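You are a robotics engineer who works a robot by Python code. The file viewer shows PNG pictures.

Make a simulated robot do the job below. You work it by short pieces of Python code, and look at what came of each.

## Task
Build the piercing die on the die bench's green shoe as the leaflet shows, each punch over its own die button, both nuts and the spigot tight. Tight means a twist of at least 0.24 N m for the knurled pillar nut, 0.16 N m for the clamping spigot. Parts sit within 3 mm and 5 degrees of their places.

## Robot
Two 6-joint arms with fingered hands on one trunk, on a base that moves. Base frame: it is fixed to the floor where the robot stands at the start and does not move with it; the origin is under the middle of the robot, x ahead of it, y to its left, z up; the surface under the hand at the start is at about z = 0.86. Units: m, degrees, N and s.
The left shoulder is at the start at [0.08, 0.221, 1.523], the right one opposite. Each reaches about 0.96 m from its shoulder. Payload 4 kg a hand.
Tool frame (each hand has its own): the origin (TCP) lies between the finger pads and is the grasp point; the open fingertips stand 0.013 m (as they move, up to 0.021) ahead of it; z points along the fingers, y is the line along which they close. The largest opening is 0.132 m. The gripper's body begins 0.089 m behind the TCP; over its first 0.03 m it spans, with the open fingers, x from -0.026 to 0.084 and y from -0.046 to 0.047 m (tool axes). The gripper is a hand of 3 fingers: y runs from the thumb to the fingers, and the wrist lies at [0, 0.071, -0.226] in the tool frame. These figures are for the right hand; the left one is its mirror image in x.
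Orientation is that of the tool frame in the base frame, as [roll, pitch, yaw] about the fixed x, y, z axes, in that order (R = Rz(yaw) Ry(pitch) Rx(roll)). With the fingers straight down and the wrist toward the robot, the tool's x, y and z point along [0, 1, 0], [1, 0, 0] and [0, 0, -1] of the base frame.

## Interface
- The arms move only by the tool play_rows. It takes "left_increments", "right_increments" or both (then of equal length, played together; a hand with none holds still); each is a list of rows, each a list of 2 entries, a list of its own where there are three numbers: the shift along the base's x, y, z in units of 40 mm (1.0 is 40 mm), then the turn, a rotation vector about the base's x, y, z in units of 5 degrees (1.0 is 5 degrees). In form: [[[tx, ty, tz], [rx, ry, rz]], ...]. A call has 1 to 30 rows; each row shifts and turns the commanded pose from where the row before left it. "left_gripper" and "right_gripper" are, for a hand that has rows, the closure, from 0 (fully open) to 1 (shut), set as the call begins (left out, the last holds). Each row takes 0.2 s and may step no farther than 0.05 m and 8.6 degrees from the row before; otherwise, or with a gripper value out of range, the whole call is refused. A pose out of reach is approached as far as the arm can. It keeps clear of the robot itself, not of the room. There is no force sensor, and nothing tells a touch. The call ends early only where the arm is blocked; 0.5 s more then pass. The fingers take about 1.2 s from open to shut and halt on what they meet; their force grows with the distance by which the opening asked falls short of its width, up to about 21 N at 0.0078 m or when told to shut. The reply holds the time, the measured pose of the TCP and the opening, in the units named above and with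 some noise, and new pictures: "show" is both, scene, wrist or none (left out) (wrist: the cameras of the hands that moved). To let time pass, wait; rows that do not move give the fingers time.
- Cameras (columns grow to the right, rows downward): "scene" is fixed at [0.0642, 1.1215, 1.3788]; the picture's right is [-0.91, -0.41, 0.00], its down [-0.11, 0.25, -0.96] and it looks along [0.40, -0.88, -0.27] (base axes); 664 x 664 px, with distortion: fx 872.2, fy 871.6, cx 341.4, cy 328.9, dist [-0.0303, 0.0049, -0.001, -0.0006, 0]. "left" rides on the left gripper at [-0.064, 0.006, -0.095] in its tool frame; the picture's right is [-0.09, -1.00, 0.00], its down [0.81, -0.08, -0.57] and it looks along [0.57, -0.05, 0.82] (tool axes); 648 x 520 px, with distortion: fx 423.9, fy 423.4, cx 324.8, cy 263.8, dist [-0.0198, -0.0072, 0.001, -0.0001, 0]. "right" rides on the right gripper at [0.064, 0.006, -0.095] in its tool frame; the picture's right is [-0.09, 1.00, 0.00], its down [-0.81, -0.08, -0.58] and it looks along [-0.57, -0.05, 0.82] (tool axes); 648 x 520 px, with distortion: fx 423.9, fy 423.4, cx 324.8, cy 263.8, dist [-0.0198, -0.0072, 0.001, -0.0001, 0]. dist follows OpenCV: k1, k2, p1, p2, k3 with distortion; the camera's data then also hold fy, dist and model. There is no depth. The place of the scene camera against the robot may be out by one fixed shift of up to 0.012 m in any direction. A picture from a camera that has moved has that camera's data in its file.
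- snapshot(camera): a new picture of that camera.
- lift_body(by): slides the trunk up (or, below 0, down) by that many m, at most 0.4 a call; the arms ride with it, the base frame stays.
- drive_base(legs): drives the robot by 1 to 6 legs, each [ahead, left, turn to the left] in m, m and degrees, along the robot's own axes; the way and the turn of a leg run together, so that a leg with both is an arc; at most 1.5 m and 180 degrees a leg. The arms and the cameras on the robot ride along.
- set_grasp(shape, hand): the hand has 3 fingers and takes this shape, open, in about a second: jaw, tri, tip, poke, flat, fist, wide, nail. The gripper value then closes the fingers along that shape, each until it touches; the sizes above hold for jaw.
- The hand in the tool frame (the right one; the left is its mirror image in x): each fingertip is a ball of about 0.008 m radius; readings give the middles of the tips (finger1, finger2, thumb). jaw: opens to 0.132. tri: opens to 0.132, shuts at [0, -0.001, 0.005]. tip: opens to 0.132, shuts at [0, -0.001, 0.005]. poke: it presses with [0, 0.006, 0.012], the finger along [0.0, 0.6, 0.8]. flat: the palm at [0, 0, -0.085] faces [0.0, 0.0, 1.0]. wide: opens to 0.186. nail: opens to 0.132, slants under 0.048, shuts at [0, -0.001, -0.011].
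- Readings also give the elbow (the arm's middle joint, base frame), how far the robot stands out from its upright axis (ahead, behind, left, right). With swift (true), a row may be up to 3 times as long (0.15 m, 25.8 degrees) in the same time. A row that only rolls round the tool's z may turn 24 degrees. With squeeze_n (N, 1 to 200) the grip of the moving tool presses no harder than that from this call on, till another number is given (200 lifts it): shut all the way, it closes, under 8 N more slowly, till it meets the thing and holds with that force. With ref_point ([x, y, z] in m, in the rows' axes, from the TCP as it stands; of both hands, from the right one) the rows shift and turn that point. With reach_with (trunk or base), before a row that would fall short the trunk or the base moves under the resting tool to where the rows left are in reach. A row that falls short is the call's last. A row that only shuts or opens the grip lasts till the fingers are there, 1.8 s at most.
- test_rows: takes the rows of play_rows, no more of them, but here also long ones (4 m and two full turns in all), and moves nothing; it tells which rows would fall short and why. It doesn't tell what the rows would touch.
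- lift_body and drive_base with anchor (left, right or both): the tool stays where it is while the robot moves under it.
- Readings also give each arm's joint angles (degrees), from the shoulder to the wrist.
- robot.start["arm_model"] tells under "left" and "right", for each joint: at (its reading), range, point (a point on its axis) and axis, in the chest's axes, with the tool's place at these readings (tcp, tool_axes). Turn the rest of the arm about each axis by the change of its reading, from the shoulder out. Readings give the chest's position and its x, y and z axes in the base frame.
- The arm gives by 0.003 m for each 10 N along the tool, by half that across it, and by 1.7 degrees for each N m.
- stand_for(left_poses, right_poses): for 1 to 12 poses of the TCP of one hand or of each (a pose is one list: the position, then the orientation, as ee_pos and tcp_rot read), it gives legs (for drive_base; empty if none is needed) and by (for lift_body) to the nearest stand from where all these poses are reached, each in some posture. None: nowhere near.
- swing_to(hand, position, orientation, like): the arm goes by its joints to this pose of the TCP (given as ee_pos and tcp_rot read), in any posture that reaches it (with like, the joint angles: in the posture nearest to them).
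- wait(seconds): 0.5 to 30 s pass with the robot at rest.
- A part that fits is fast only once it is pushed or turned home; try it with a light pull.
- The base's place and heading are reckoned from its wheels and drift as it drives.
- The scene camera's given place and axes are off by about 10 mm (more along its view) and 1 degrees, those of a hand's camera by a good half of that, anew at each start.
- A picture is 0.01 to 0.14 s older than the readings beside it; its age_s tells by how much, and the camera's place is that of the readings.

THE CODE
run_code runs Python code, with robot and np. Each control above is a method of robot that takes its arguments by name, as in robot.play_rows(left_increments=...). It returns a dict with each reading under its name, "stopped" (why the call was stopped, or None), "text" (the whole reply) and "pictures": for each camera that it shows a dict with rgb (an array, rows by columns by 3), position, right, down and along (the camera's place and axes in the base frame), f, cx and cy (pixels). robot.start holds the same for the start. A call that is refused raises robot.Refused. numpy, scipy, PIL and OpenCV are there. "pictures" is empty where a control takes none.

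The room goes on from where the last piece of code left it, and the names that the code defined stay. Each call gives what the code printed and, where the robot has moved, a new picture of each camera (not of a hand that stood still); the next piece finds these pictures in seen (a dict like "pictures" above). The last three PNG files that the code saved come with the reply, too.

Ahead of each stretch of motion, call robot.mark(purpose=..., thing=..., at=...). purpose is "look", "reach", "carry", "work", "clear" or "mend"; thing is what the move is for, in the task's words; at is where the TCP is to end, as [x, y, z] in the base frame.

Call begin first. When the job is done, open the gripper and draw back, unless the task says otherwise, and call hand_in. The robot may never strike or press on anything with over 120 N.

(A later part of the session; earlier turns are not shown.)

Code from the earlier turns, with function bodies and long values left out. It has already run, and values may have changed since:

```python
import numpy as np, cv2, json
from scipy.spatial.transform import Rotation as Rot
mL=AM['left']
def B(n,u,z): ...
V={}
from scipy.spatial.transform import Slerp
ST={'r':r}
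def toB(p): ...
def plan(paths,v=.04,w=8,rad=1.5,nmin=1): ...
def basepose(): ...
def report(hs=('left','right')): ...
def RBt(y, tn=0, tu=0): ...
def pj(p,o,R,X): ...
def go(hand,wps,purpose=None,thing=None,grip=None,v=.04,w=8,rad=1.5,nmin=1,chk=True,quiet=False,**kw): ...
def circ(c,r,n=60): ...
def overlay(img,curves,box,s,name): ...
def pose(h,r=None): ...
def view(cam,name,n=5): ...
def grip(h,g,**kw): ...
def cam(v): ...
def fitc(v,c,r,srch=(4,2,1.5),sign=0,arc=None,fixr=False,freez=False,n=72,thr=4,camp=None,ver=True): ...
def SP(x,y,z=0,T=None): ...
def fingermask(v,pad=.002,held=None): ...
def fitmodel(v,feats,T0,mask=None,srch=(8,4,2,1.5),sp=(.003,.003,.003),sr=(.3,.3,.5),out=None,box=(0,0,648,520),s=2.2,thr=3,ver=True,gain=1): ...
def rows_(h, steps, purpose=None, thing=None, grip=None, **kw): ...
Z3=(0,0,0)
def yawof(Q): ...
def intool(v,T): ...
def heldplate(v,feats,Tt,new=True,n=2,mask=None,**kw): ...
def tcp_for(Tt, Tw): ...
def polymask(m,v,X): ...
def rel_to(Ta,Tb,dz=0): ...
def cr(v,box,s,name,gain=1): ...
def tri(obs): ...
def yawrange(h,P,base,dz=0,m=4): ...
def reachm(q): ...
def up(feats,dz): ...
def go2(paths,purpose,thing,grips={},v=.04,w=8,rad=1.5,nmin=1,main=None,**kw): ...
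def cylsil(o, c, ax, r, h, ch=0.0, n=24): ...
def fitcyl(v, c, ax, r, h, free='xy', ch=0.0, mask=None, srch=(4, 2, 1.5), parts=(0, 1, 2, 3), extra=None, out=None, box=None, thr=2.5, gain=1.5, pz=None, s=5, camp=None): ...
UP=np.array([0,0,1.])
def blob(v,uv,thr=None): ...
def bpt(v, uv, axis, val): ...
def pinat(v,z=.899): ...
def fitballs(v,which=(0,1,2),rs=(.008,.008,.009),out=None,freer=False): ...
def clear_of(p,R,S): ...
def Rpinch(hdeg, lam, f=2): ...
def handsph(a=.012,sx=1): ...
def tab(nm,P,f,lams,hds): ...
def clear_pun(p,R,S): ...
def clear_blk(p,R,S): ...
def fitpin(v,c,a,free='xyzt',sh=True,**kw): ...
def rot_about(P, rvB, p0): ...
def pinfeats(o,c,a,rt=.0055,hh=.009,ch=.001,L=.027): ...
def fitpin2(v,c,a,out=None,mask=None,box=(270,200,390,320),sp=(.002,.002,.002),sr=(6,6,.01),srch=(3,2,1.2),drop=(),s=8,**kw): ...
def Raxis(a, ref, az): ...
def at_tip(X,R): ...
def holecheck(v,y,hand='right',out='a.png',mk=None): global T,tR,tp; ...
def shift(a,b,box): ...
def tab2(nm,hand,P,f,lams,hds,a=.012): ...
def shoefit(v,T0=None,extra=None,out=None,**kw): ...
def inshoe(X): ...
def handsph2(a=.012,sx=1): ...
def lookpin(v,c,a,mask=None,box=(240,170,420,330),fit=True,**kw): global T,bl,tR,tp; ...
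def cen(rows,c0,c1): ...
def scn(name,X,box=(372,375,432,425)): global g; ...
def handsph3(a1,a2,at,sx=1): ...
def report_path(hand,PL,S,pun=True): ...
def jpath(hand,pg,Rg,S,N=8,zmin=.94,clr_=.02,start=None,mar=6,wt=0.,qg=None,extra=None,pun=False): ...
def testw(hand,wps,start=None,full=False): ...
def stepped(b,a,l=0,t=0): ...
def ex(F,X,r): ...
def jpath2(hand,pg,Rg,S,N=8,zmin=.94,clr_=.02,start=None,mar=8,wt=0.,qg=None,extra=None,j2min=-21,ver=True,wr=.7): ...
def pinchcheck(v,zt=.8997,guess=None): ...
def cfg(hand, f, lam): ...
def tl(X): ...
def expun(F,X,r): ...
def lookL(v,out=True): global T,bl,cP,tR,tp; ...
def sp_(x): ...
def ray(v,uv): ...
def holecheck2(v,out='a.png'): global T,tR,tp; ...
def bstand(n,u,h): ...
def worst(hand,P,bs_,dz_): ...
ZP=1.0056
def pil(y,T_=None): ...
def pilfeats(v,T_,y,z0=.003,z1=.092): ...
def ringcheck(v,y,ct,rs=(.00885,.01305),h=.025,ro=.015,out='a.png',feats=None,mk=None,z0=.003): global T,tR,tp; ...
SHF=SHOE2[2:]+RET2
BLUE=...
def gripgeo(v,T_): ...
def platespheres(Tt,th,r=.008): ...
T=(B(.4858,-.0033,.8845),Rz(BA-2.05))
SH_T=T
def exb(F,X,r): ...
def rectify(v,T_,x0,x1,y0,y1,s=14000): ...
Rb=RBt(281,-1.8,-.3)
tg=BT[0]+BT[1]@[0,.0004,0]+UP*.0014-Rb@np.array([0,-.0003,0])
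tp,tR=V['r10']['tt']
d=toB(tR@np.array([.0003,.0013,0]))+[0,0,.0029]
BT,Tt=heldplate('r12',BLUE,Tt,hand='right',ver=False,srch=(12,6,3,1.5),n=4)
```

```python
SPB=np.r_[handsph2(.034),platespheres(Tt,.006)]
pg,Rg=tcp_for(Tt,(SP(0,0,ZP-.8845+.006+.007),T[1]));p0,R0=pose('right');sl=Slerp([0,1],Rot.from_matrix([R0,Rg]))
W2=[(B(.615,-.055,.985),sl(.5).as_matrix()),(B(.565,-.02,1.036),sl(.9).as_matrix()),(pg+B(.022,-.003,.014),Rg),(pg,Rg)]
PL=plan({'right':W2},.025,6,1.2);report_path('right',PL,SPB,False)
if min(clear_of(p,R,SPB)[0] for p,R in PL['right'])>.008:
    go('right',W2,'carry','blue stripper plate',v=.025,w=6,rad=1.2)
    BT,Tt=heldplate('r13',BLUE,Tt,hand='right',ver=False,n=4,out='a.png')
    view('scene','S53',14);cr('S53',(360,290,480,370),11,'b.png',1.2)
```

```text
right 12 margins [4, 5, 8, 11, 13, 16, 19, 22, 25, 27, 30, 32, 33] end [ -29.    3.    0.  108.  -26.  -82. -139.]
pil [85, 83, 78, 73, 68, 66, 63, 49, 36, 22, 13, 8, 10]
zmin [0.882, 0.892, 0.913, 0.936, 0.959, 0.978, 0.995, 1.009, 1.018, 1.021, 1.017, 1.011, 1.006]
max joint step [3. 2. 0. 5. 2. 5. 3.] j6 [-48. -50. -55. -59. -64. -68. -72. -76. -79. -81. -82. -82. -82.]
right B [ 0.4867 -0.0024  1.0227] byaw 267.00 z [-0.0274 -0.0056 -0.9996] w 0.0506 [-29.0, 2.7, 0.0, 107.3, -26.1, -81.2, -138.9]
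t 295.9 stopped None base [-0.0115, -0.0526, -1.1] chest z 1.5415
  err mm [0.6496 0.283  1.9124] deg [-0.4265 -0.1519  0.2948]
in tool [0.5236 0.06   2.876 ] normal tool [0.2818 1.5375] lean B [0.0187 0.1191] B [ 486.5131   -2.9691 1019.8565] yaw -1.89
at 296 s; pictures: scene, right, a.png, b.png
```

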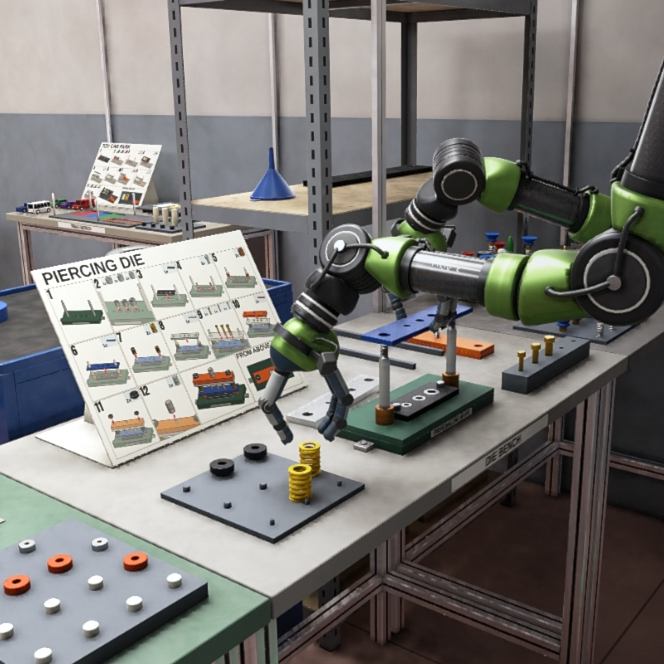

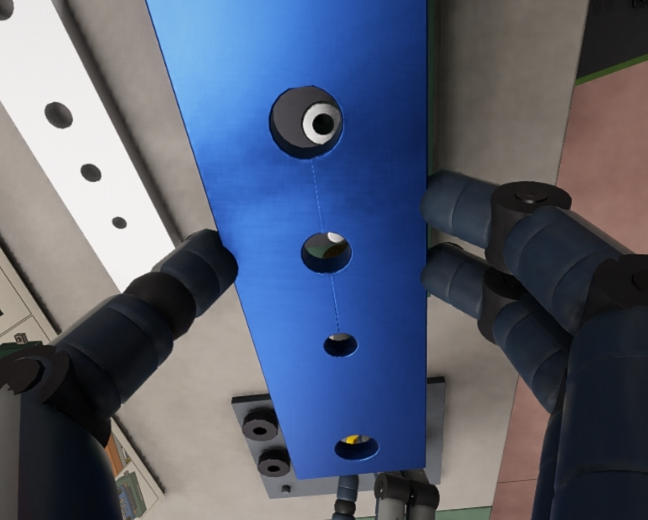

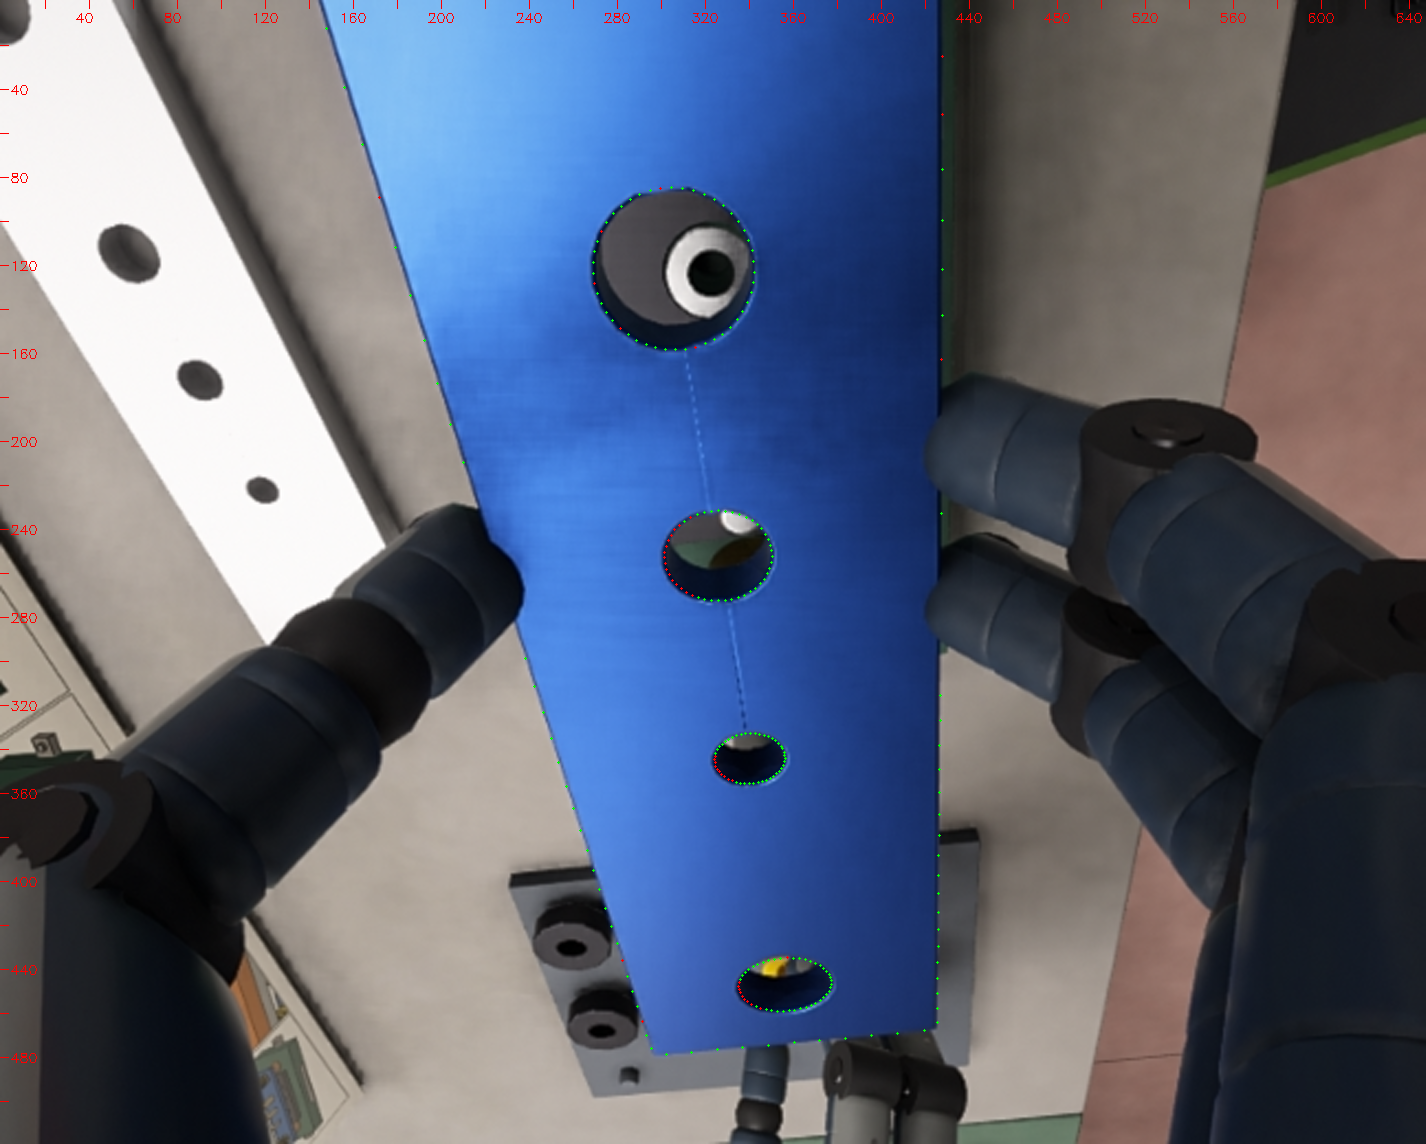

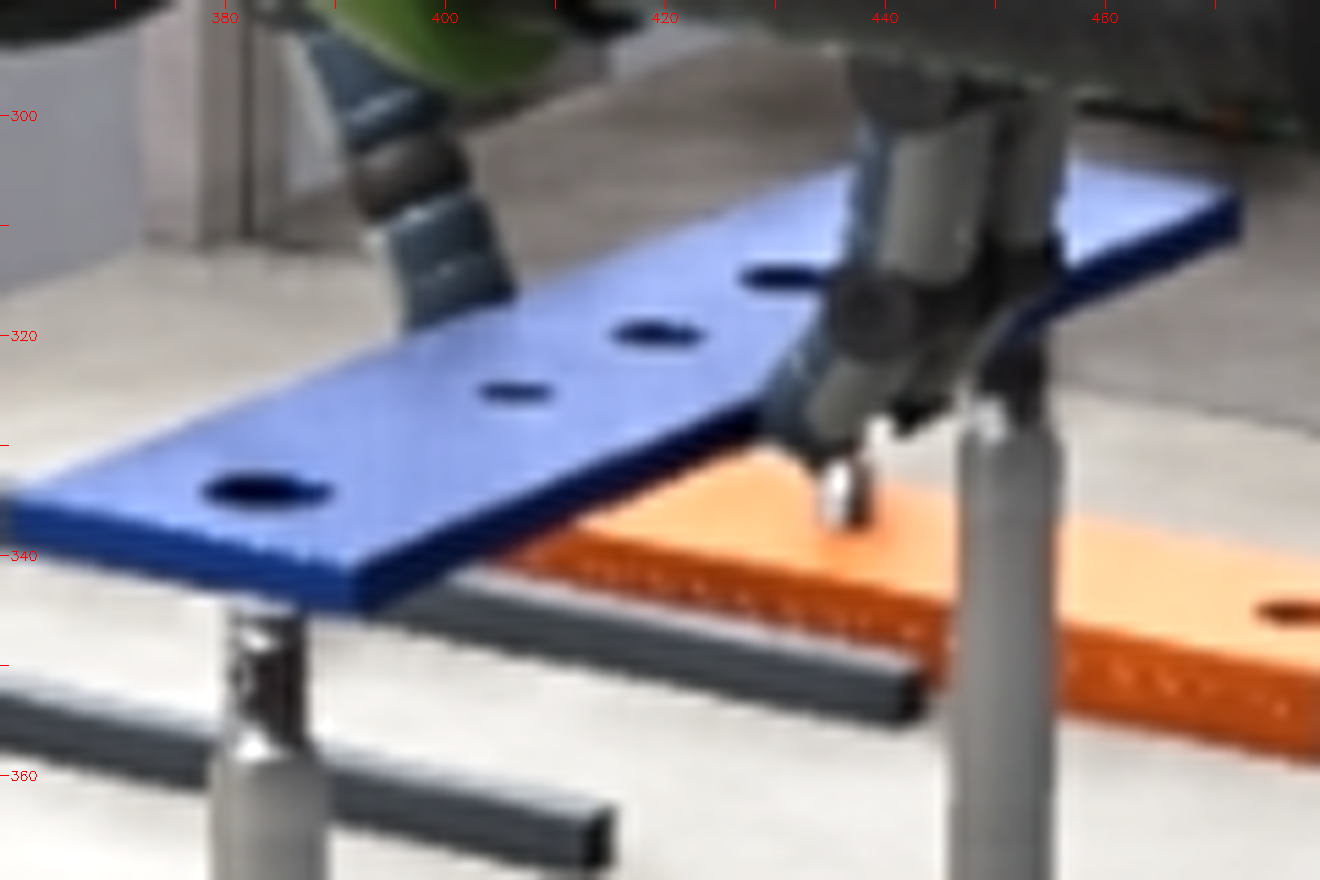

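```python
import inspect
p,R=pose('right');print(toB(p),ST['r']['right_fingertips'])
for dz in(0,.03,.06,.08,.09,.1,.1044,.108):
    S=handsph2(.033);print(dz,clear_of(p-np.array([0,0,dz]),R,S))
print(handsph2(.033))
```

```text
[ 0.4867 -0.0024  1.0227] [[0.0125, 0.0338, 0.0053], [-0.0116, 0.0338, 0.0054], [0.0, -0.0338, 0.0041]]
0 (np.float64(0.07263266950030756), np.int64(15), np.float64(1.0083080982534938))
0.03 (np.float64(0.07166777958133724), np.int64(15), np.float64(0.9783080982534935))
0.06 (np.float64(0.046925233638517284), np.int64(118), np.float64(0.9483080982534935))
0.08 (np.float64(0.028208836426525385), np.int64(118), np.float64(0.9283080982534936))
0.09 (np.float64(0.019589579063347934), np.int64(118), np.float64(0.9183080982534936))
0.1 (np.float64(0.012423045991960728), np.int64(118), np.float64(0.9083080982534936))
0.1044 (np.float64(0.010247606995931113), np.int64(118), np.float64(0.9039080982534935))
0.108 (np.float64(0.009201127497917799), np.int64(118), np.float64(0.9003080982534936))
[[ 0.012   0.033   0.0055  0.008 ]
 [ 0.012   0.0361  0.0006  0.0086]
 [ 0.012   0.0392 -0.0043  0.0093]
 [ 0.012   0.0423 -0.0091  0.0099]
 [ 0.012   0.0454 -0.014   0.0105]
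 [ 0.012   0.0454 -0.014   0.0105]
 [ 0.012   0.0471 -0.0214  0.0109]
 [ 0.012   0.0489 -0.0287  0.0112]
 [ 0.012   0.0507 -0.0361  0.0116]
 [ 0.012   0.0525 -0.0435  0.012 ]
 [ 0.012   0.0525 -0.0435  0.012 ]
 [ 0.012   0.0468 -0.0539  0.0121]
 [ 0.012   0.0412 -0.0643  0.0123]
 [ 0.012   0.0356 -0.0746  0.0124]
 [ 0.012   0.03   -0.085   0.0125]
 [-0.012   0.033   0.0055  0.008 ]
 [-0.012   0.0361  0.0006  0.0086]
 [-0.012   0.0392 -0.0043  0.0093]
 [-0.012   0.0423 -0.0091  0.0099]
 [-0.012   0.0454 -0.014   0.0105]
 [-0.012   0.0454 -0.014   0.0105]
 [-0.012   0.0471 -0.0214  0.0109]
 [-0.012   0.0489 -0.0287  0.0112]
 [-0.012   0.0507 -0.0361  0.0116]
 [-0.012   0.0525 -0.0435  0.012 ]
 [-0.012   0.0525 -0.0435  0.012 ]
 [-0.012   0.0468 -0.0539  0.0121]
 [-0.012   0.0412 -0.0643  0.0123]
 [-0.012   0.0356 -0.0746  0.0124]
 [-0.012   0.03   -0.085   0.0125]
 [ 0.     -0.034   0.0045  0.009 ]
 [ 0.     -0.0367  0.001   0.0093]
 [ 0.     -0.0394 -0.0025  0.0096]
 [ 0.     -0.0421 -0.006   0.0099]
 [ 0.     -0.0449 -0.0095  0.0102]
 [ 0.     -0.0449 -0.0095  0.0102]
 [ 0.     -0.0486 -0.0173  0.011 ]
 [ 0.     -0.0523 -0.025   0.0118]
 [ 0.     -0.056  -0.0328  0.0127]
 [ 0.     -0.0598 -0.0405  0.0135]
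 [ 0.     -0.0598 -0.0405  0.0135]
 [ 0.     -0.0523 -0.0516  0.0136]
 [ 0.     -0.0449 -0.0628  0.0138]
 [ 0.     -0.0374 -0.0739  0.0139]
 [ 0.     -0.03   -0.085   0.014 ]
 [-0.018  -0.038  -0.095   0.009 ]
 [-0.018  -0.038  -0.11    0.009 ]
 [-0.018  -0.038  -0.125   0.009 ]
 [-0.018  -0.0228 -0.095   0.009 ]
 [-0.018  -0.0228 -0.11    0.009 ]
 [-0.018  -0.0228 -0.125   0.009 ]
 [-0.018  -0.0076 -0.095   0.009 ]
 [-0.018  -0.0076 -0.11    0.009 ]
 [-0.018  -0.0076 -0.125   0.009 ]
 [-0.018   0.0076 -0.095   0.009 ]
 [-0.018   0.0076 -0.11    0.009 ]
 [-0.018   0.0076 -0.125   0.009 ]
 [-0.018   0.0228 -0.095   0.009 ]
 [-0.018   0.0228 -0.11    0.009 ]
 [-0.018   0.0228 -0.125   0.009 ]
 [-0.018   0.038  -0.095   0.009 ]
 [-0.018   0.038  -0.11    0.009 ]
 [-0.018   0.038  -0.125   0.009 ]
 [-0.006  -0.038  -0.095   0.009 ]
 [-0.006  -0.038  -0.11    0.009 ]
 [-0.006  -0.038  -0.125   0.009 ]
 [-0.006  -0.0228 -0.095   0.009 ]
 [-0.006  -0.0228 -0.11    0.009 ]
 [-0.006  -0.0228 -0.125   0.009 ]
 [-0.006  -0.0076 -0.095   0.009 ]
 [-0.006  -0.0076 -0.11    0.009 ]
 [-0.006  -0.0076 -0.125   0.009 ]
 [-0.006   0.0076 -0.095   0.009 ]
 [-0.006   0.0076 -0.11    0.009 ]
 [-0.006   0.0076 -0.125   0.009 ]
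 [-0.006   0.0228 -0.095   0.009 ]
 [-0.006   0.0228 -0.11    0.009 ]
 [-0.006   0.0228 -0.125   0.009 ]
 [-0.006   0.038  -0.095   0.009 ]
 [-0.006   0.038  -0.11    0.009 ]
 [-0.006   0.038  -0.125   0.009 ]
 [ 0.006  -0.038  -0.095   0.009 ]
 [ 0.006  -0.038  -0.11    0.009 ]
 [ 0.006  -0.038  -0.125   0.009 ]
 [ 0.006  -0.0228 -0.095   0.009 ]
 [ 0.006  -0.0228 -0.11    0.009 ]
 [ 0.006  -0.0228 -0.125   0.009 ]
 [ 0.006  -0.0076 -0.095   0.009 ]
 [ 0.006  -0.0076 -0.11    0.009 ]
 [ 0.006  -0.0076 -0.125   0.009 ]
 [ 0.006   0.0076 -0.095   0.009 ]
 [ 0.006   0.0076 -0.11    0.009 ]
 [ 0.006   0.0076 -0.125   0.009 ]
 [ 0.006   0.0228 -0.095   0.009 ]
 [ 0.006   0.0228 -0.11    0.009 ]
 [ 0.006   0.0228 -0.125   0.009 ]
 [ 0.006   0.038  -0.095   0.009 ]
 [ 0.006   0.038  -0.11    0.009 ]
 [ 0.006   0.038  -0.125   0.009 ]
 [ 0.018  -0.038  -0.095   0.009 ]
 [ 0.018  -0.038  -0.11    0.009 ]
 [ 0.018  -0.038  -0.125   0.009 ]
 [ 0.018  -0.0228 -0.095   0.009 ]
 [ 0.018  -0.0228 -0.11    0.009 ]
 [ 0.018  -0.0228 -0.125   0.009 ]
 [ 0.018  -0.0076 -0.095   0.009 ]
 [ 0.018  -0.0076 -0.11    0.009 ]
 [ 0.018  -0.0076 -0.125   0.009 ]
 [ 0.018   0.0076 -0.095   0.009 ]
 [ 0.018   0.0076 -0.11    0.009 ]
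 [ 0.018   0.0076 -0.125   0.009 ]
 [ 0.018   0.0228 -0.095   0.009 ]
 [ 0.018   0.0228 -0.11    0.009 ]
 [ 0.018   0.0228 -0.125   0.009 ]
 [ 0.018   0.038  -0.095   0.009 ]
 [ 0.018   0.038  -0.11    0.009 ]
 [ 0.018   0.038  -0.125   0.009 ]
 [ 0.074  -0.012  -0.093   0.006 ]
 [ 0.074   0.006  -0.093   0.006 ]
 [ 0.074   0.024  -0.093   0.006 ]
 [ 0.058  -0.012  -0.104   0.006 ]
 [ 0.058   0.006  -0.104   0.006 ]
 [ 0.058   0.024  -0.104   0.006 ]
 [ 0.079  -0.012  -0.106   0.006 ]
 [ 0.079   0.006  -0.106   0.006 ]
 [ 0.079   0.024  -0.106   0.006 ]
 [ 0.066  -0.012  -0.116   0.006 ]
 [ 0.066   0.006  -0.116   0.006 ]
 [ 0.066   0.024  -0.116   0.006 ]
 [ 0.04   -0.012  -0.112   0.006 ]
 [ 0.04    0.006  -0.112   0.006 ]
 [ 0.04    0.024  -0.112   0.006 ]
 [ 0.      0.01   -0.153   0.038 ]
 [ 0.      0.0253 -0.1712  0.036 ]
 [ 0.      0.0405 -0.1895  0.036 ]
 [ 0.      0.0558 -0.2077  0.042 ]
 [ 0.      0.071  -0.226   0.05  ]]
at 296 s; pictures: none, as the robot has not moved
```

```python
from PIL import Image
Image.fromarray(V['r13']['rgb']).save('a.png');Image.fromarray(V['S53']['rgb']).save('b.png')
print([(f['name'],len(f['X'])) for f in BLUE]);print([(f['name'],len(f['X'])) for f in SHF])
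```

```text
[('c[ 0. 95.  0.]', 48), ('c[ 0. 36.  0.]', 48), ('c[0 0 0]', 48), ('c[  0. -36.   0.]', 48), ('c[  0. -95.   0.]', 48), ('l[-28.   0.   0.]', 46), ('l[28.  0.  0.]', 46), ('l[   0. -115.    0.]', 11), ('l[  0. 115.   0.]', 11)]
[('l[-60.   0.   0.]', 53), ('l[70.  0.  0.]', 53), ('l[   5. -135.    0.]', 25), ('l[  5. 135.   0.]', 25), ('l[-28.   0.   0.]', 30), ('l[28.  0.  0.]', 30), ('l[  0. -75.   0.]', 11), ('l[ 0. 75.  0.]', 11), ('c[ 0. 36. 10.]', 40), ('c[ 0.  0. 10.]', 40), ('c[  0. -36.  10.]', 40)]
at 296 s; pictures: a.png, b.png
```

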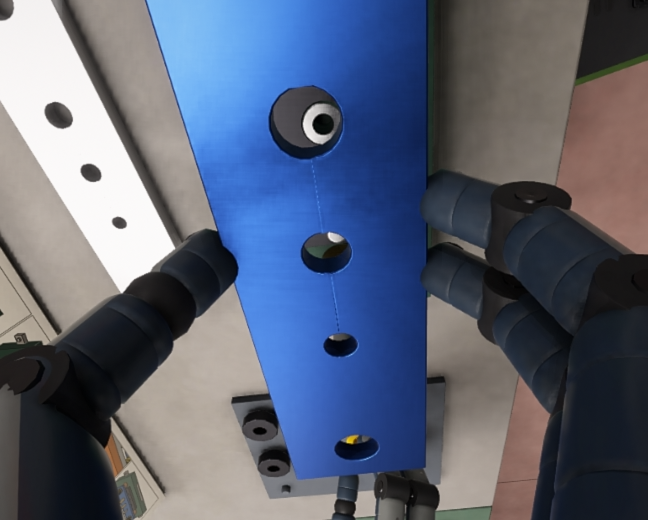

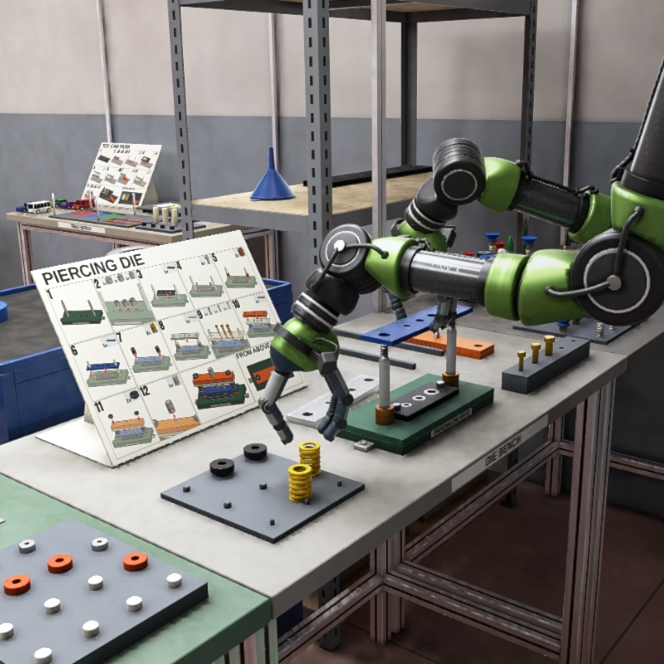

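```python
v='r13';o,Rc=cam(v)
print([ (f['name'],np.round(np.linalg.norm(f['X'][0]-f['X'].mean(0))*2000,1)) for f in SHF if f['name'][0]=='c'],[ (f['name'],np.round(np.linalg.norm(f['X'][0]-f['X'].mean(0))*2000,1)) for f in BLUE if f['name'][0]=='c'])
c0=SP(0,0,.01);print(toB(c0),pj(V[v],o,Rc,c0[None]))
c,r,E=fitc(v,c0,.004,srch=(5,2,1.5))
c2,r2,E2=fitc(v,c,.0095,srch=(4,2,1.5),arc=(100,260))
overlay(V[v]['rgb'],[(pj(V[v],o,Rc,circ(c,r,40)),(0,255,0)),(pj(V[v],o,Rc,circ(c2,r2,40)),(255,0,0))],(260,70,360,170),8,'a.png')
rel_to(BT,SH_T)
```

```text
[('c[ 0. 36. 10.]', np.float64(8.4)), ('c[ 0.  0. 10.]', np.float64(11.4)), ('c[  0. -36.  10.]', np.float64(14.4))] [('c[ 0. 95.  0.]', np.float64(17.1)), ('c[ 0. 36.  0.]', np.float64(10.4)), ('c[0 0 0]', np.float64(13.6)), ('c[  0. -36.   0.]', np.float64(16.9)), ('c[  0. -95.   0.]', np.float64(17.1))]
[ 0.4858 -0.0033  0.8945] [[322.1417 122.0408]]
r13 B [485.624   -2.2377 894.5   ] dia 11.20 n 72/72 rms 0.10
r13 B [485.4228  -2.3213 894.5   ] dia 21.55 n 32/72 rms 0.17
offset mm [  0.7009   0.3562 135.3565] rot deg [-0.1196  0.0146  0.1554]
at 296 s; pictures: a.png
```

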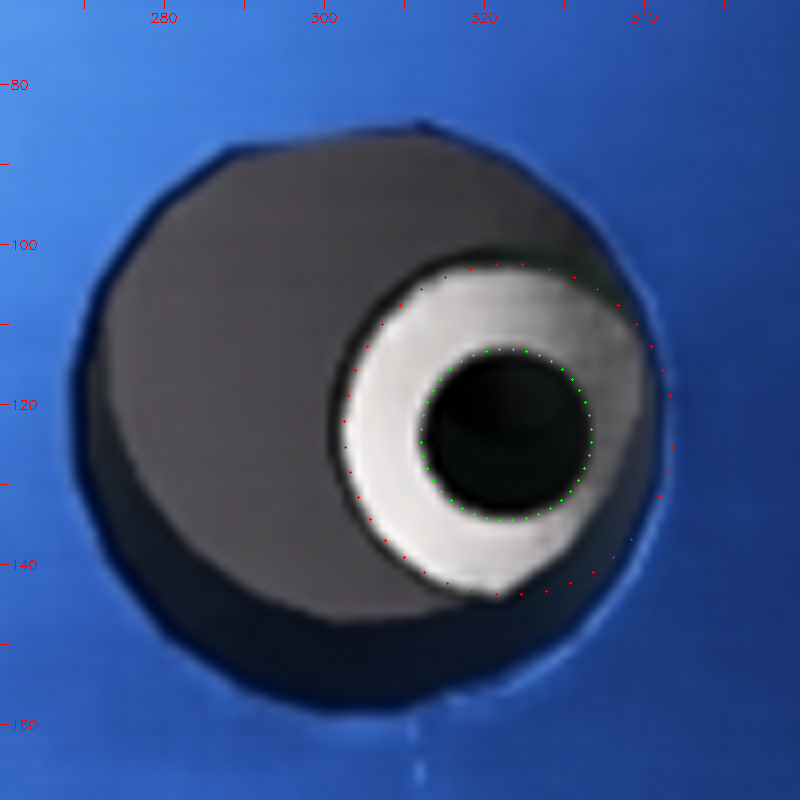

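```python
st=[([-.0008,.0003,-.003],[0,0,-.12])]+[([0,0,-.004],Z3)]*5
rows_('right',st,'carry','stripper plate')
BT,Tt=heldplate('r14',BLUE,Tt,hand='right',out='a.png');rel_to(BT,SH_T)
view('scene','S54',3);cr('S54',(330,270,530,460),4.5,'b.png')
```

```text
cmd [ -0.8   0.3 -23. ] moved [ -2.7215  -0.2081 -23.8   ] now [485.505   -4.2425 999.3   ] w 0.0506 t 297.5 None
r14 shift mm [ 0.1752  0.237  -0.5543] rot deg [0.1489 0.1153 0.175 ]
    [('c[ 0. 95.  0.]', 28, 48, 0.09), ('c[ 0. 36.  0.]', 36, 48, -0.5), ('c[0 0 0]', 35, 48, -0.64), ('c[  0. -36.   0.]', 32, 48, -0.26), ('l[-28.   0.   0.]', 25, 26, 0.32), ('l[28.  0.  0.]', 28, 31, 0.2), ('l[  0. 115.   0.]', 9, 11, 0.0)]
in tool [ 0.2805 -0.1254  3.4243] normal tool [0.4283 1.4191] lean B [ 0.2694 -0.0865] B [484.7307  -3.8144 994.8428] yaw -1.87
offset mm [ -1.0502  -0.5523 110.3428] rot deg [0.0772 0.2722 0.1751]
at 298 s; pictures: scene, right, a.png, b.png
```

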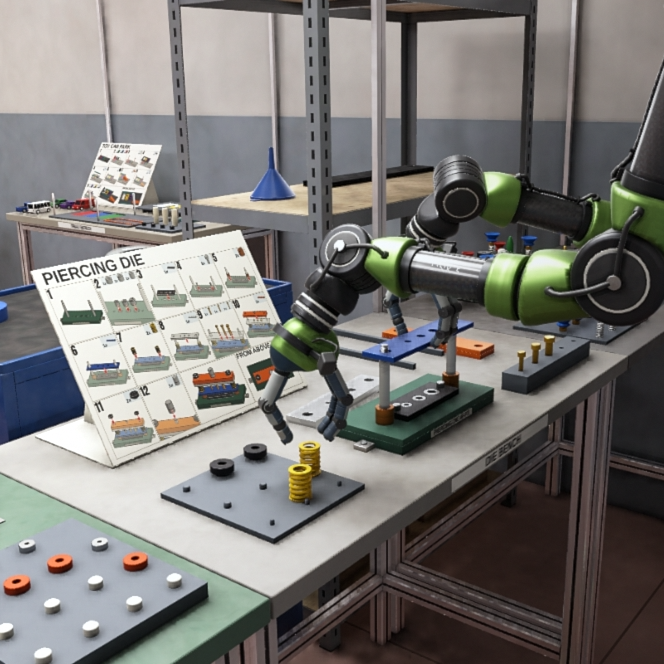

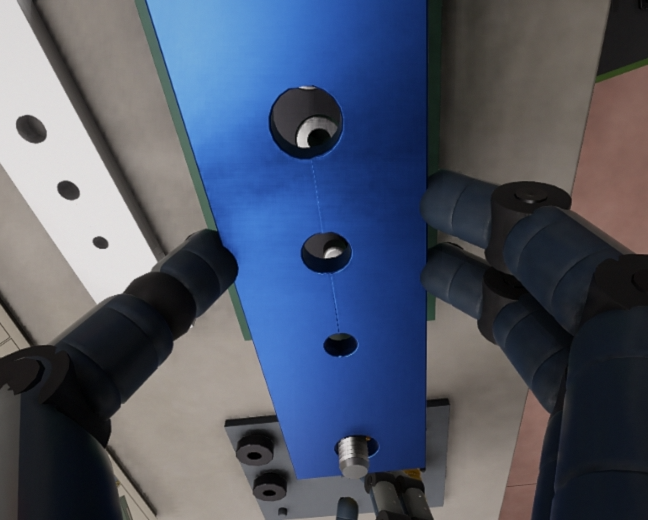

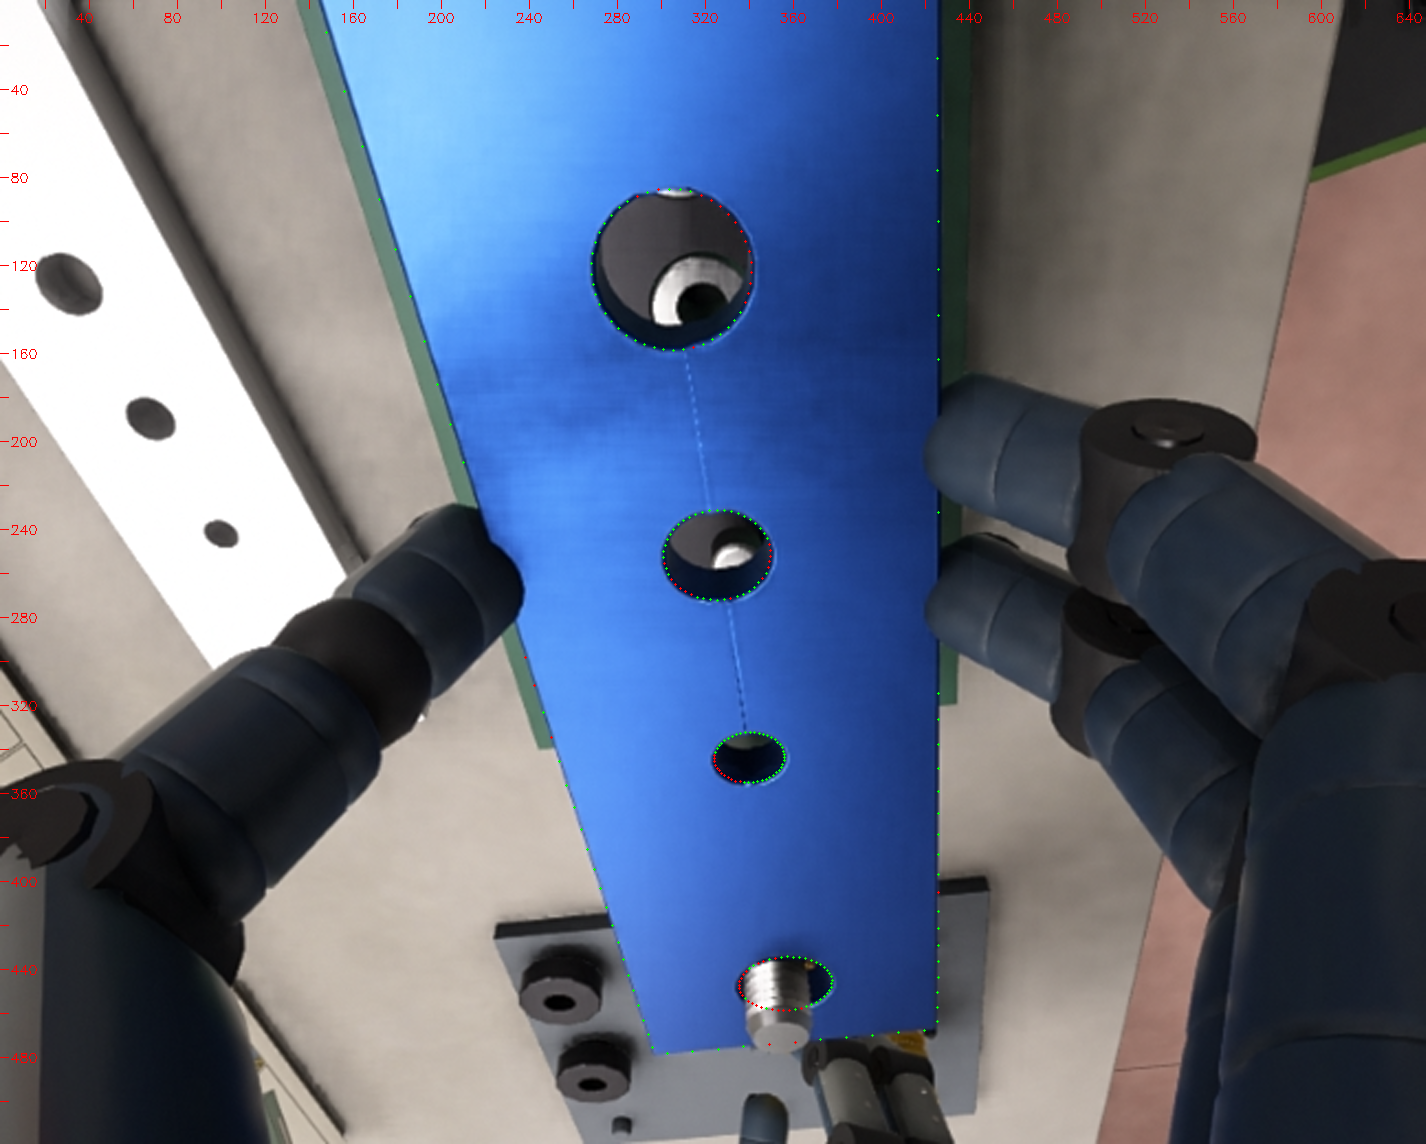

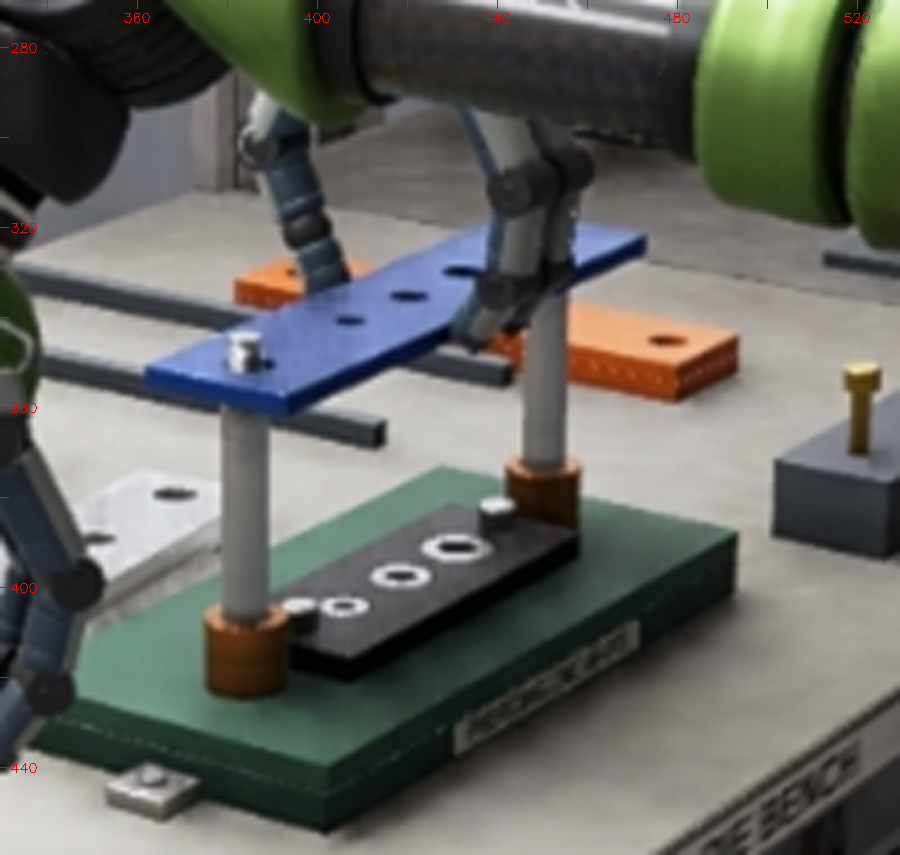

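```python
v='r14';o,Rc=cam(v)
c,r,E=fitc(v,pil(.095),.0048,srch=(4,2,1.5))
print('pillar top in plate frame',BT[1].T@(c-BT[0])*1000)
c3,r3,E=fitc(v,SP(0,0,.01),.0056,srch=(4,2,1.5),arc=(170,370))
print('button in plate frame',BT[1].T@(c3-BT[0])*1000)
overlay(V[v]['rgb'],[(pj(V[v],o,Rc,circ(c,r,40)),(0,255,0))],(315,420,395,500),10,'a.png')
```

```text
r14 B [ 489.4467   90.2301 1005.6   ] dia 9.85 n 64/72 rms 0.16
pillar top in plate frame [ 1.5858 94.1629 10.6374]
r14 B [485.7664  -3.1883 894.5   ] dia 11.27 n 36/72 rms 0.10
button in plate frame [   1.4912    0.5237 -100.3376]
at 298 s; pictures: a.png
```

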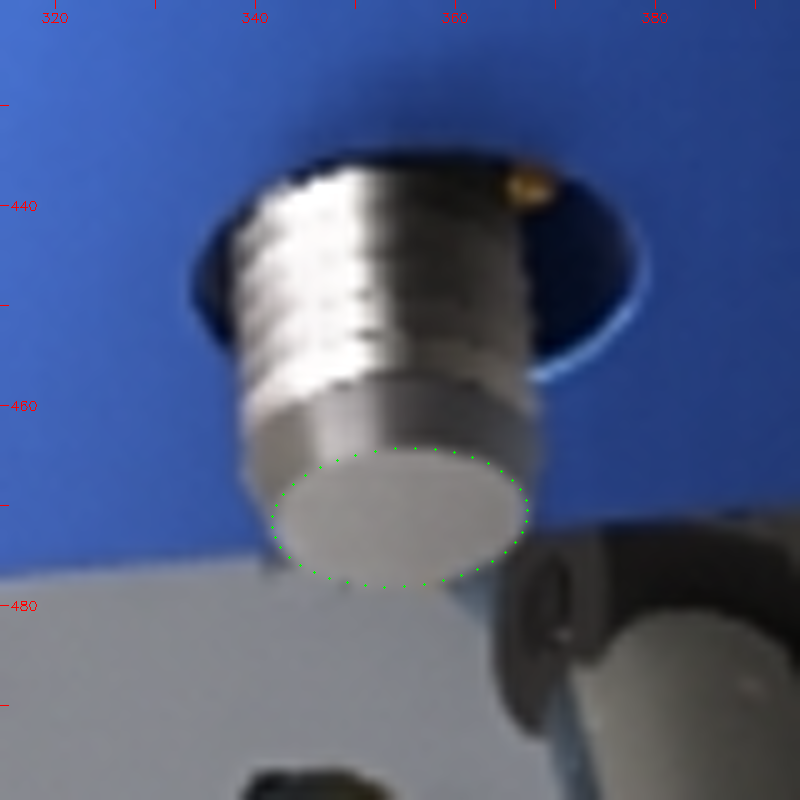

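```python
st=[([.0014,.0003,-.0005],Z3),([0,0,-.002],Z3),([0,0,-.003],Z3),([0,0,-.004],Z3),([0,0,-.005],Z3),([0,0,-.007],Z3),([0,0,-.007],Z3)]
rows_('right',st,'carry','stripper plate')
BT,Tt=heldplate('r15',BLUE,Tt,hand='right');rel_to(BT,SH_T)
view('scene','S55',2);cr('S55',(330,270,530,460),4.5,'b.png')
```

```text
cmd [  1.4   0.3 -28.5] moved [  0.8555   0.2969 -29.6   ] now [486.3605  -3.9456 969.7   ] w 0.0506 t 299.6 None
r15 shift mm [-0.144  -0.4419  0.7073] rot deg [-0.2432  0.7068 -0.2703]
    [('c[ 0. 95.  0.]', 25, 48, -0.07), ('c[ 0. 36.  0.]', 38, 48, -0.41), ('c[0 0 0]', 40, 48, -0.56), ('c[  0. -36.   0.]', 44, 48, -0.22), ('l[-28.   0.   0.]', 16, 27, 0.24), ('l[28.  0.  0.]', 25, 31, 0.14), ('l[  0. 115.   0.]', 6, 11, -0.02)]
in tool [0.7308 0.0261 2.7239] normal tool [0.1709 0.7175] lean B [0.9636 0.0502] B [486.5352  -3.3471 968.0425] yaw -2.09
offset mm [ 0.7364 -0.0208 83.5425] rot deg [-0.085   0.9612 -0.041 ]
at 300 s; pictures: scene, right, b.png
```

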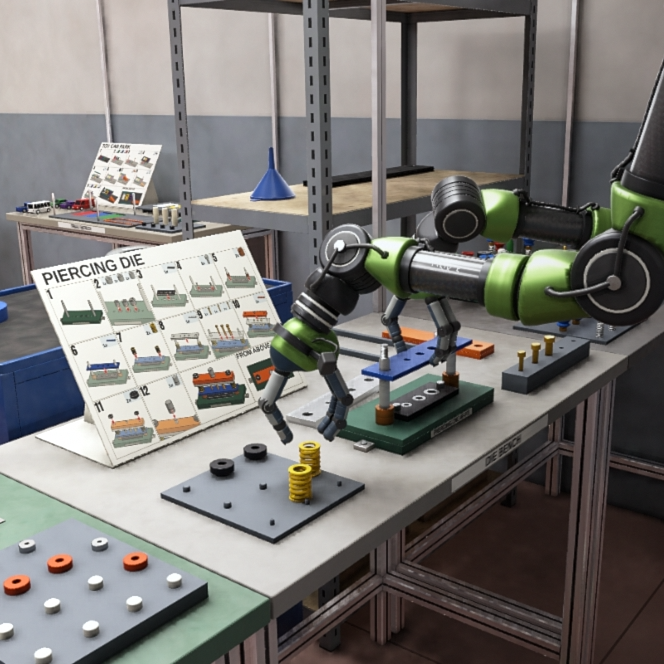

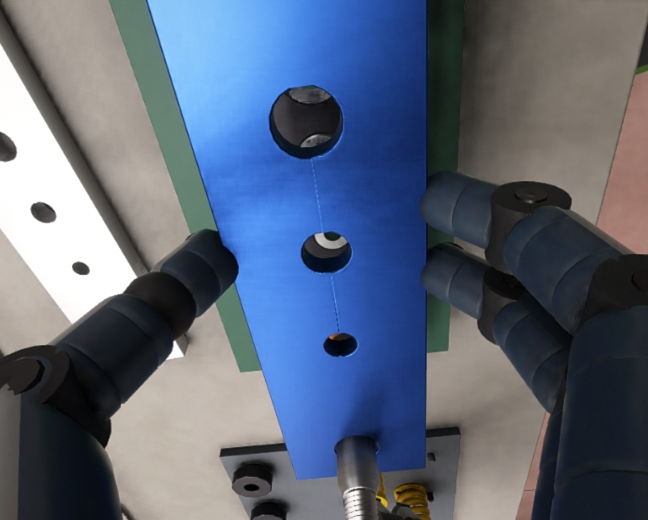

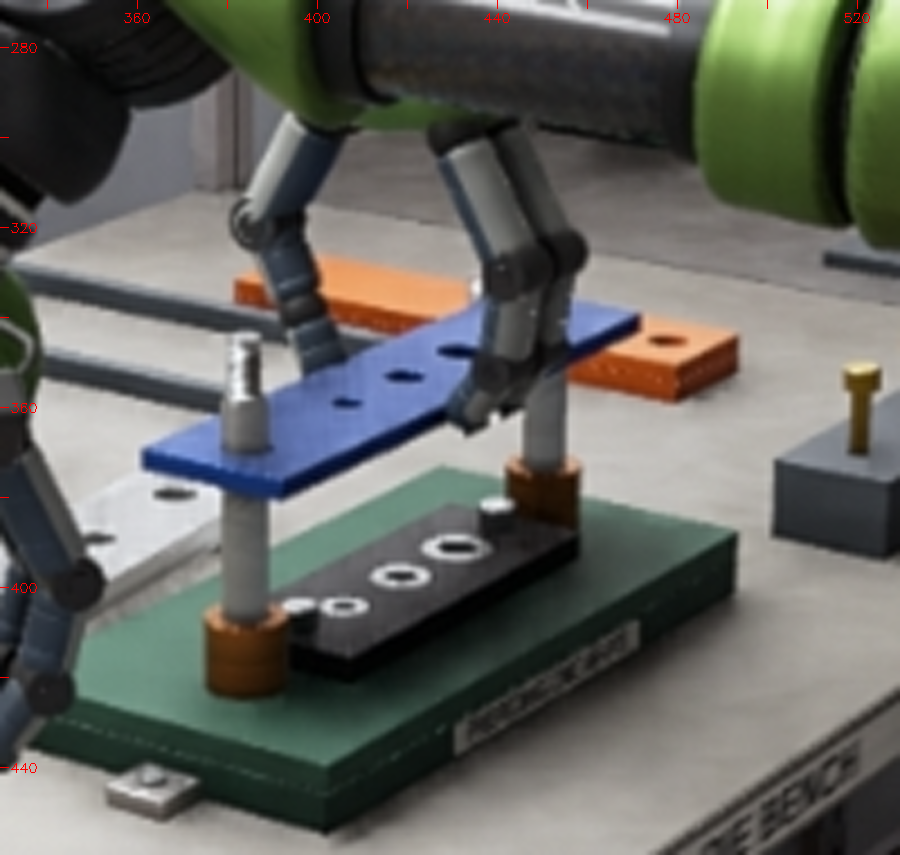

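```python
p,R=pose('right');print(toB(p))
st=[([-.0001,0,-d],Z3) for d in(.007,.010,.011,.010,.007,.004,.0025)]
rows_('right',st,'carry','stripper plate')
BT,Tt=heldplate('r16',BLUE,Tt,hand='right');rel_to(BT,SH_T)
view('scene','S56',2);cr('S56',(330,290,530,460),4.5,'b.png')
```

```text
[ 0.4867 -0.0026  0.9708]
cmd [ -0.7   0.  -51.5] moved [ -0.0399  -0.7269 -50.    ] now [486.3206  -4.6725 919.7   ] w 0.0506 t 301.4 None
r16 shift mm [-0.019   0.2915 -0.4834] rot deg [ 0.2635  0.9244 -0.0912]
    [('c[ 0. 95.  0.]', 27, 48, -0.26), ('c[ 0. 36.  0.]', 36, 48, -0.24), ('c[0 0 0]', 37, 48, -0.31), ('c[  0. -36.   0.]', 32, 48, -0.45), ('l[-28.   0.   0.]', 19, 27, 0.68), ('l[28.  0.  0.]', 32, 32, 0.1), ('l[  0. 115.   0.]', 3, 11, -0.64)]
in tool [0.4382 0.0442 3.2067] normal tool [ 0.4186 -0.2113] lean B [ 1.7363 -0.2113] B [484.5049  -4.5095 917.0392] yaw -2.08
offset mm [-1.251  -1.255  32.5392] rot deg [ 0.1486  1.7431 -0.0292]
at 301 s; pictures: scene, right, b.png
```

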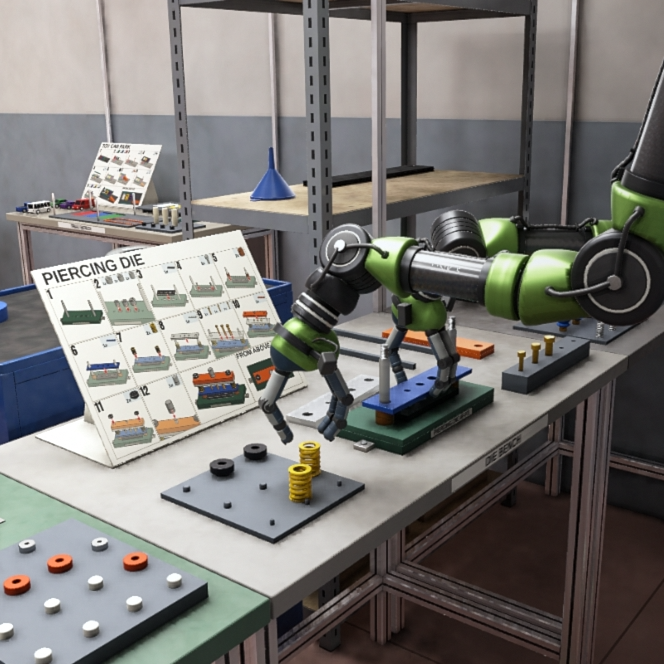

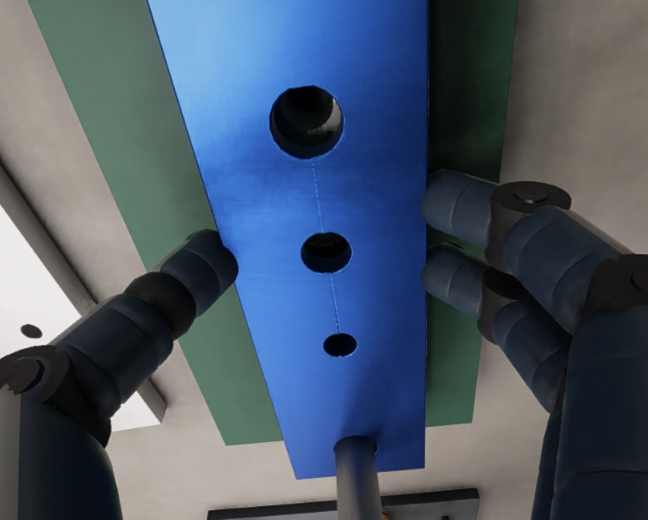

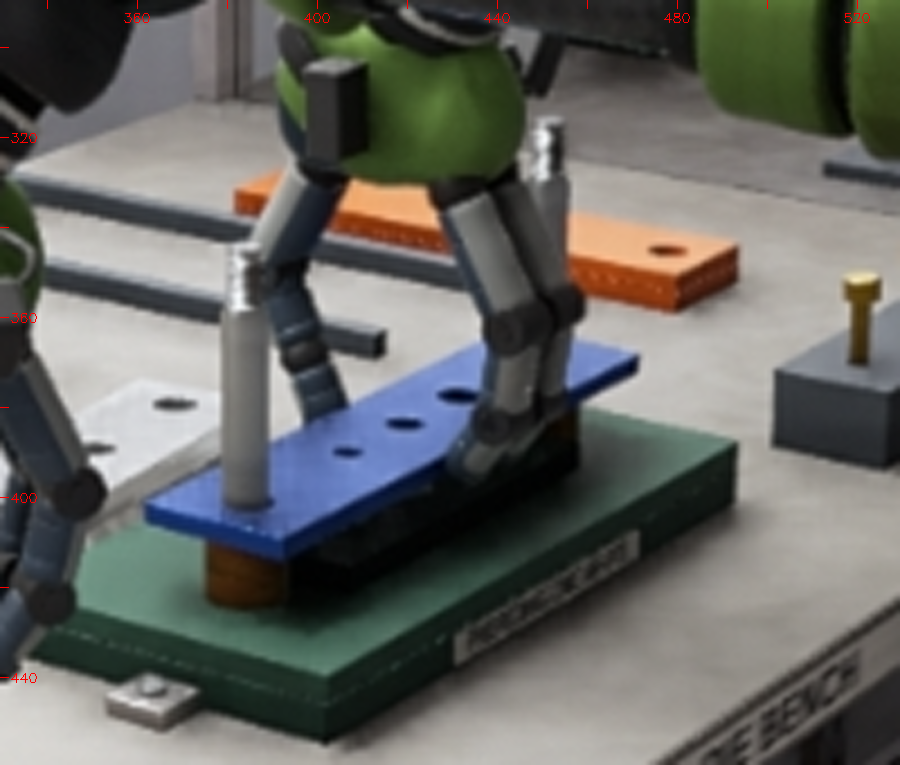

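```python
report()
```

```text
left B [0.4978 0.2663 0.9294] byaw 325.12 z [ 0.0012 -0.0012 -1.    ] w 0.0373 [-7.5, 6.1, 0.0, 87.4, -32.2, -68.8, -123.8]
right B [ 0.4847 -0.0041  0.9202] byaw 267.00 z [-0.027  -0.0038 -0.9996] w 0.0506 [-29.1, 1.2, 0.0, 91.7, -28.4, -66.0, -130.8]
t 301.4 stopped None base [-0.0115, -0.0526, -1.1] chest z 1.5425
at 301 s; pictures: none, as the robot has not moved
```

```python
b,dz_=basepose();print(b,dz_,mL['range'])
pts={'alu pick':B(.633,.005,.875),'alu hover':B(.633,.005,.92),'alu up':B(.60,0,1.04),'shoe 1.04':B(.486,-.003,1.04),'shoe .97':B(.486,-.003,.97),'spig':B(.729,-.0916,.9),'spig hi':B(.729,-.0916,1.0),'stud':B(.486,-.003,1.05)}
for k,P in pts.items(): print(k,'L',yawrange('left',P,b,dz_),'R',yawrange('right',P,b,dz_))
for k,P in {'large':(.41,-.329),'mid':(.412,-.2745),'small':(.414,-.2195)}.items():
    for z in(.925,.96,1.0,1.08): print(k,z,'R',yawrange('right',B(*P,z),b,dz_))
for y in(-.036,0,.036):
    for z in(.98,1.05,1.09): print('die',y,z,'R',yawrange('right',SP(0,y,z-.8845),b,dz_),'L',yawrange('left',SP(0,y,z-.8845),b,dz_))
```

```text
[-0.0115, -0.0526, -1.1] 0.020100000000000007 [[-107.0, 107.0], [-66.0, 124.0], [0.0, 0.0], [2.0, 147.0], [-164.0, 164.0], [-115.0, 115.0], [-172.0, 172.0]]
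alu pick L [(-150, -115), (-100, -65)] R [(-150, -70), (-55, 25)]
alu hover L [(-95, -35), (180, 245)] R [(-55, 50), (180, 285)]
alu up L [(-95, 5), (140, 240)] R [(-160, -75), (-50, 35)]
shoe 1.04 L [(-100, -20), (160, 235)] R [(-140, -70), (-40, 30)]
shoe .97 L [(-100, -5), (140, 235)] R [(-155, -65), (-45, 45)]
spig L None R [(-130, -85), (-65, -20)]
spig hi L None R [(-65, 30), (180, 275)]
stud L [(-100, -25), (160, 235)] R [(-140, -70), (-40, 30)]
large 0.925 R [(-95, 0), (150, 245)]
large 0.96 R [(-95, -10), (160, 245)]
large 1.0 R [(-95, -20), (170, 245)]
large 1.08 R [(-175, -120), (-90, -35)]
mid 0.925 R [(-85, 10), (165, 255)]
mid 0.96 R [(-85, 0), (170, 255)]
mid 1.0 R [(-85, -10), (180, 255)]
mid 1.08 R [(-165, -105), (-80, -25)]
small 0.925 R [(-75, 20), (175, 265)]
small 0.96 R [(-75, 10), (180, 265)]
small 1.0 R [(-170, -95), (-70, 5)]
small 1.08 R [(-155, -95), (-70, -15)]
die -0.036 0.98 R [(-155, -70), (-45, 35)] L [(-105, -10), (140, 230)]
die -0.036 1.05 R [(-140, -75), (-45, 25)] L [(-105, -25), (155, 230)]
die -0.036 1.09 R [(-135, -75), (-45, 15)] L [(-100, -35), (160, 230)]
die 0 0.98 R [(-155, -65), (-45, 45)] L [(-100, -10), (145, 235)]
die 0 1.05 R [(-140, -70), (-40, 30)] L [(-100, -25), (160, 235)]
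die 0 1.09 R [(-130, -70), (-40, 20)] L [(-100, -30), (170, 235)]
die 0.036 0.98 R [(-150, -65), (-40, 50)] L [(-95, -5), (150, 240)]
die 0.036 1.05 R [(-135, -65), (-40, 35)] L [(-95, -20), (165, 240)]
die 0.036 1.09 R [(-130, -65), (-35, 25)] L [(-95, -30), (175, 240)]
at 301 s; pictures: none, as the robot has not moved
```

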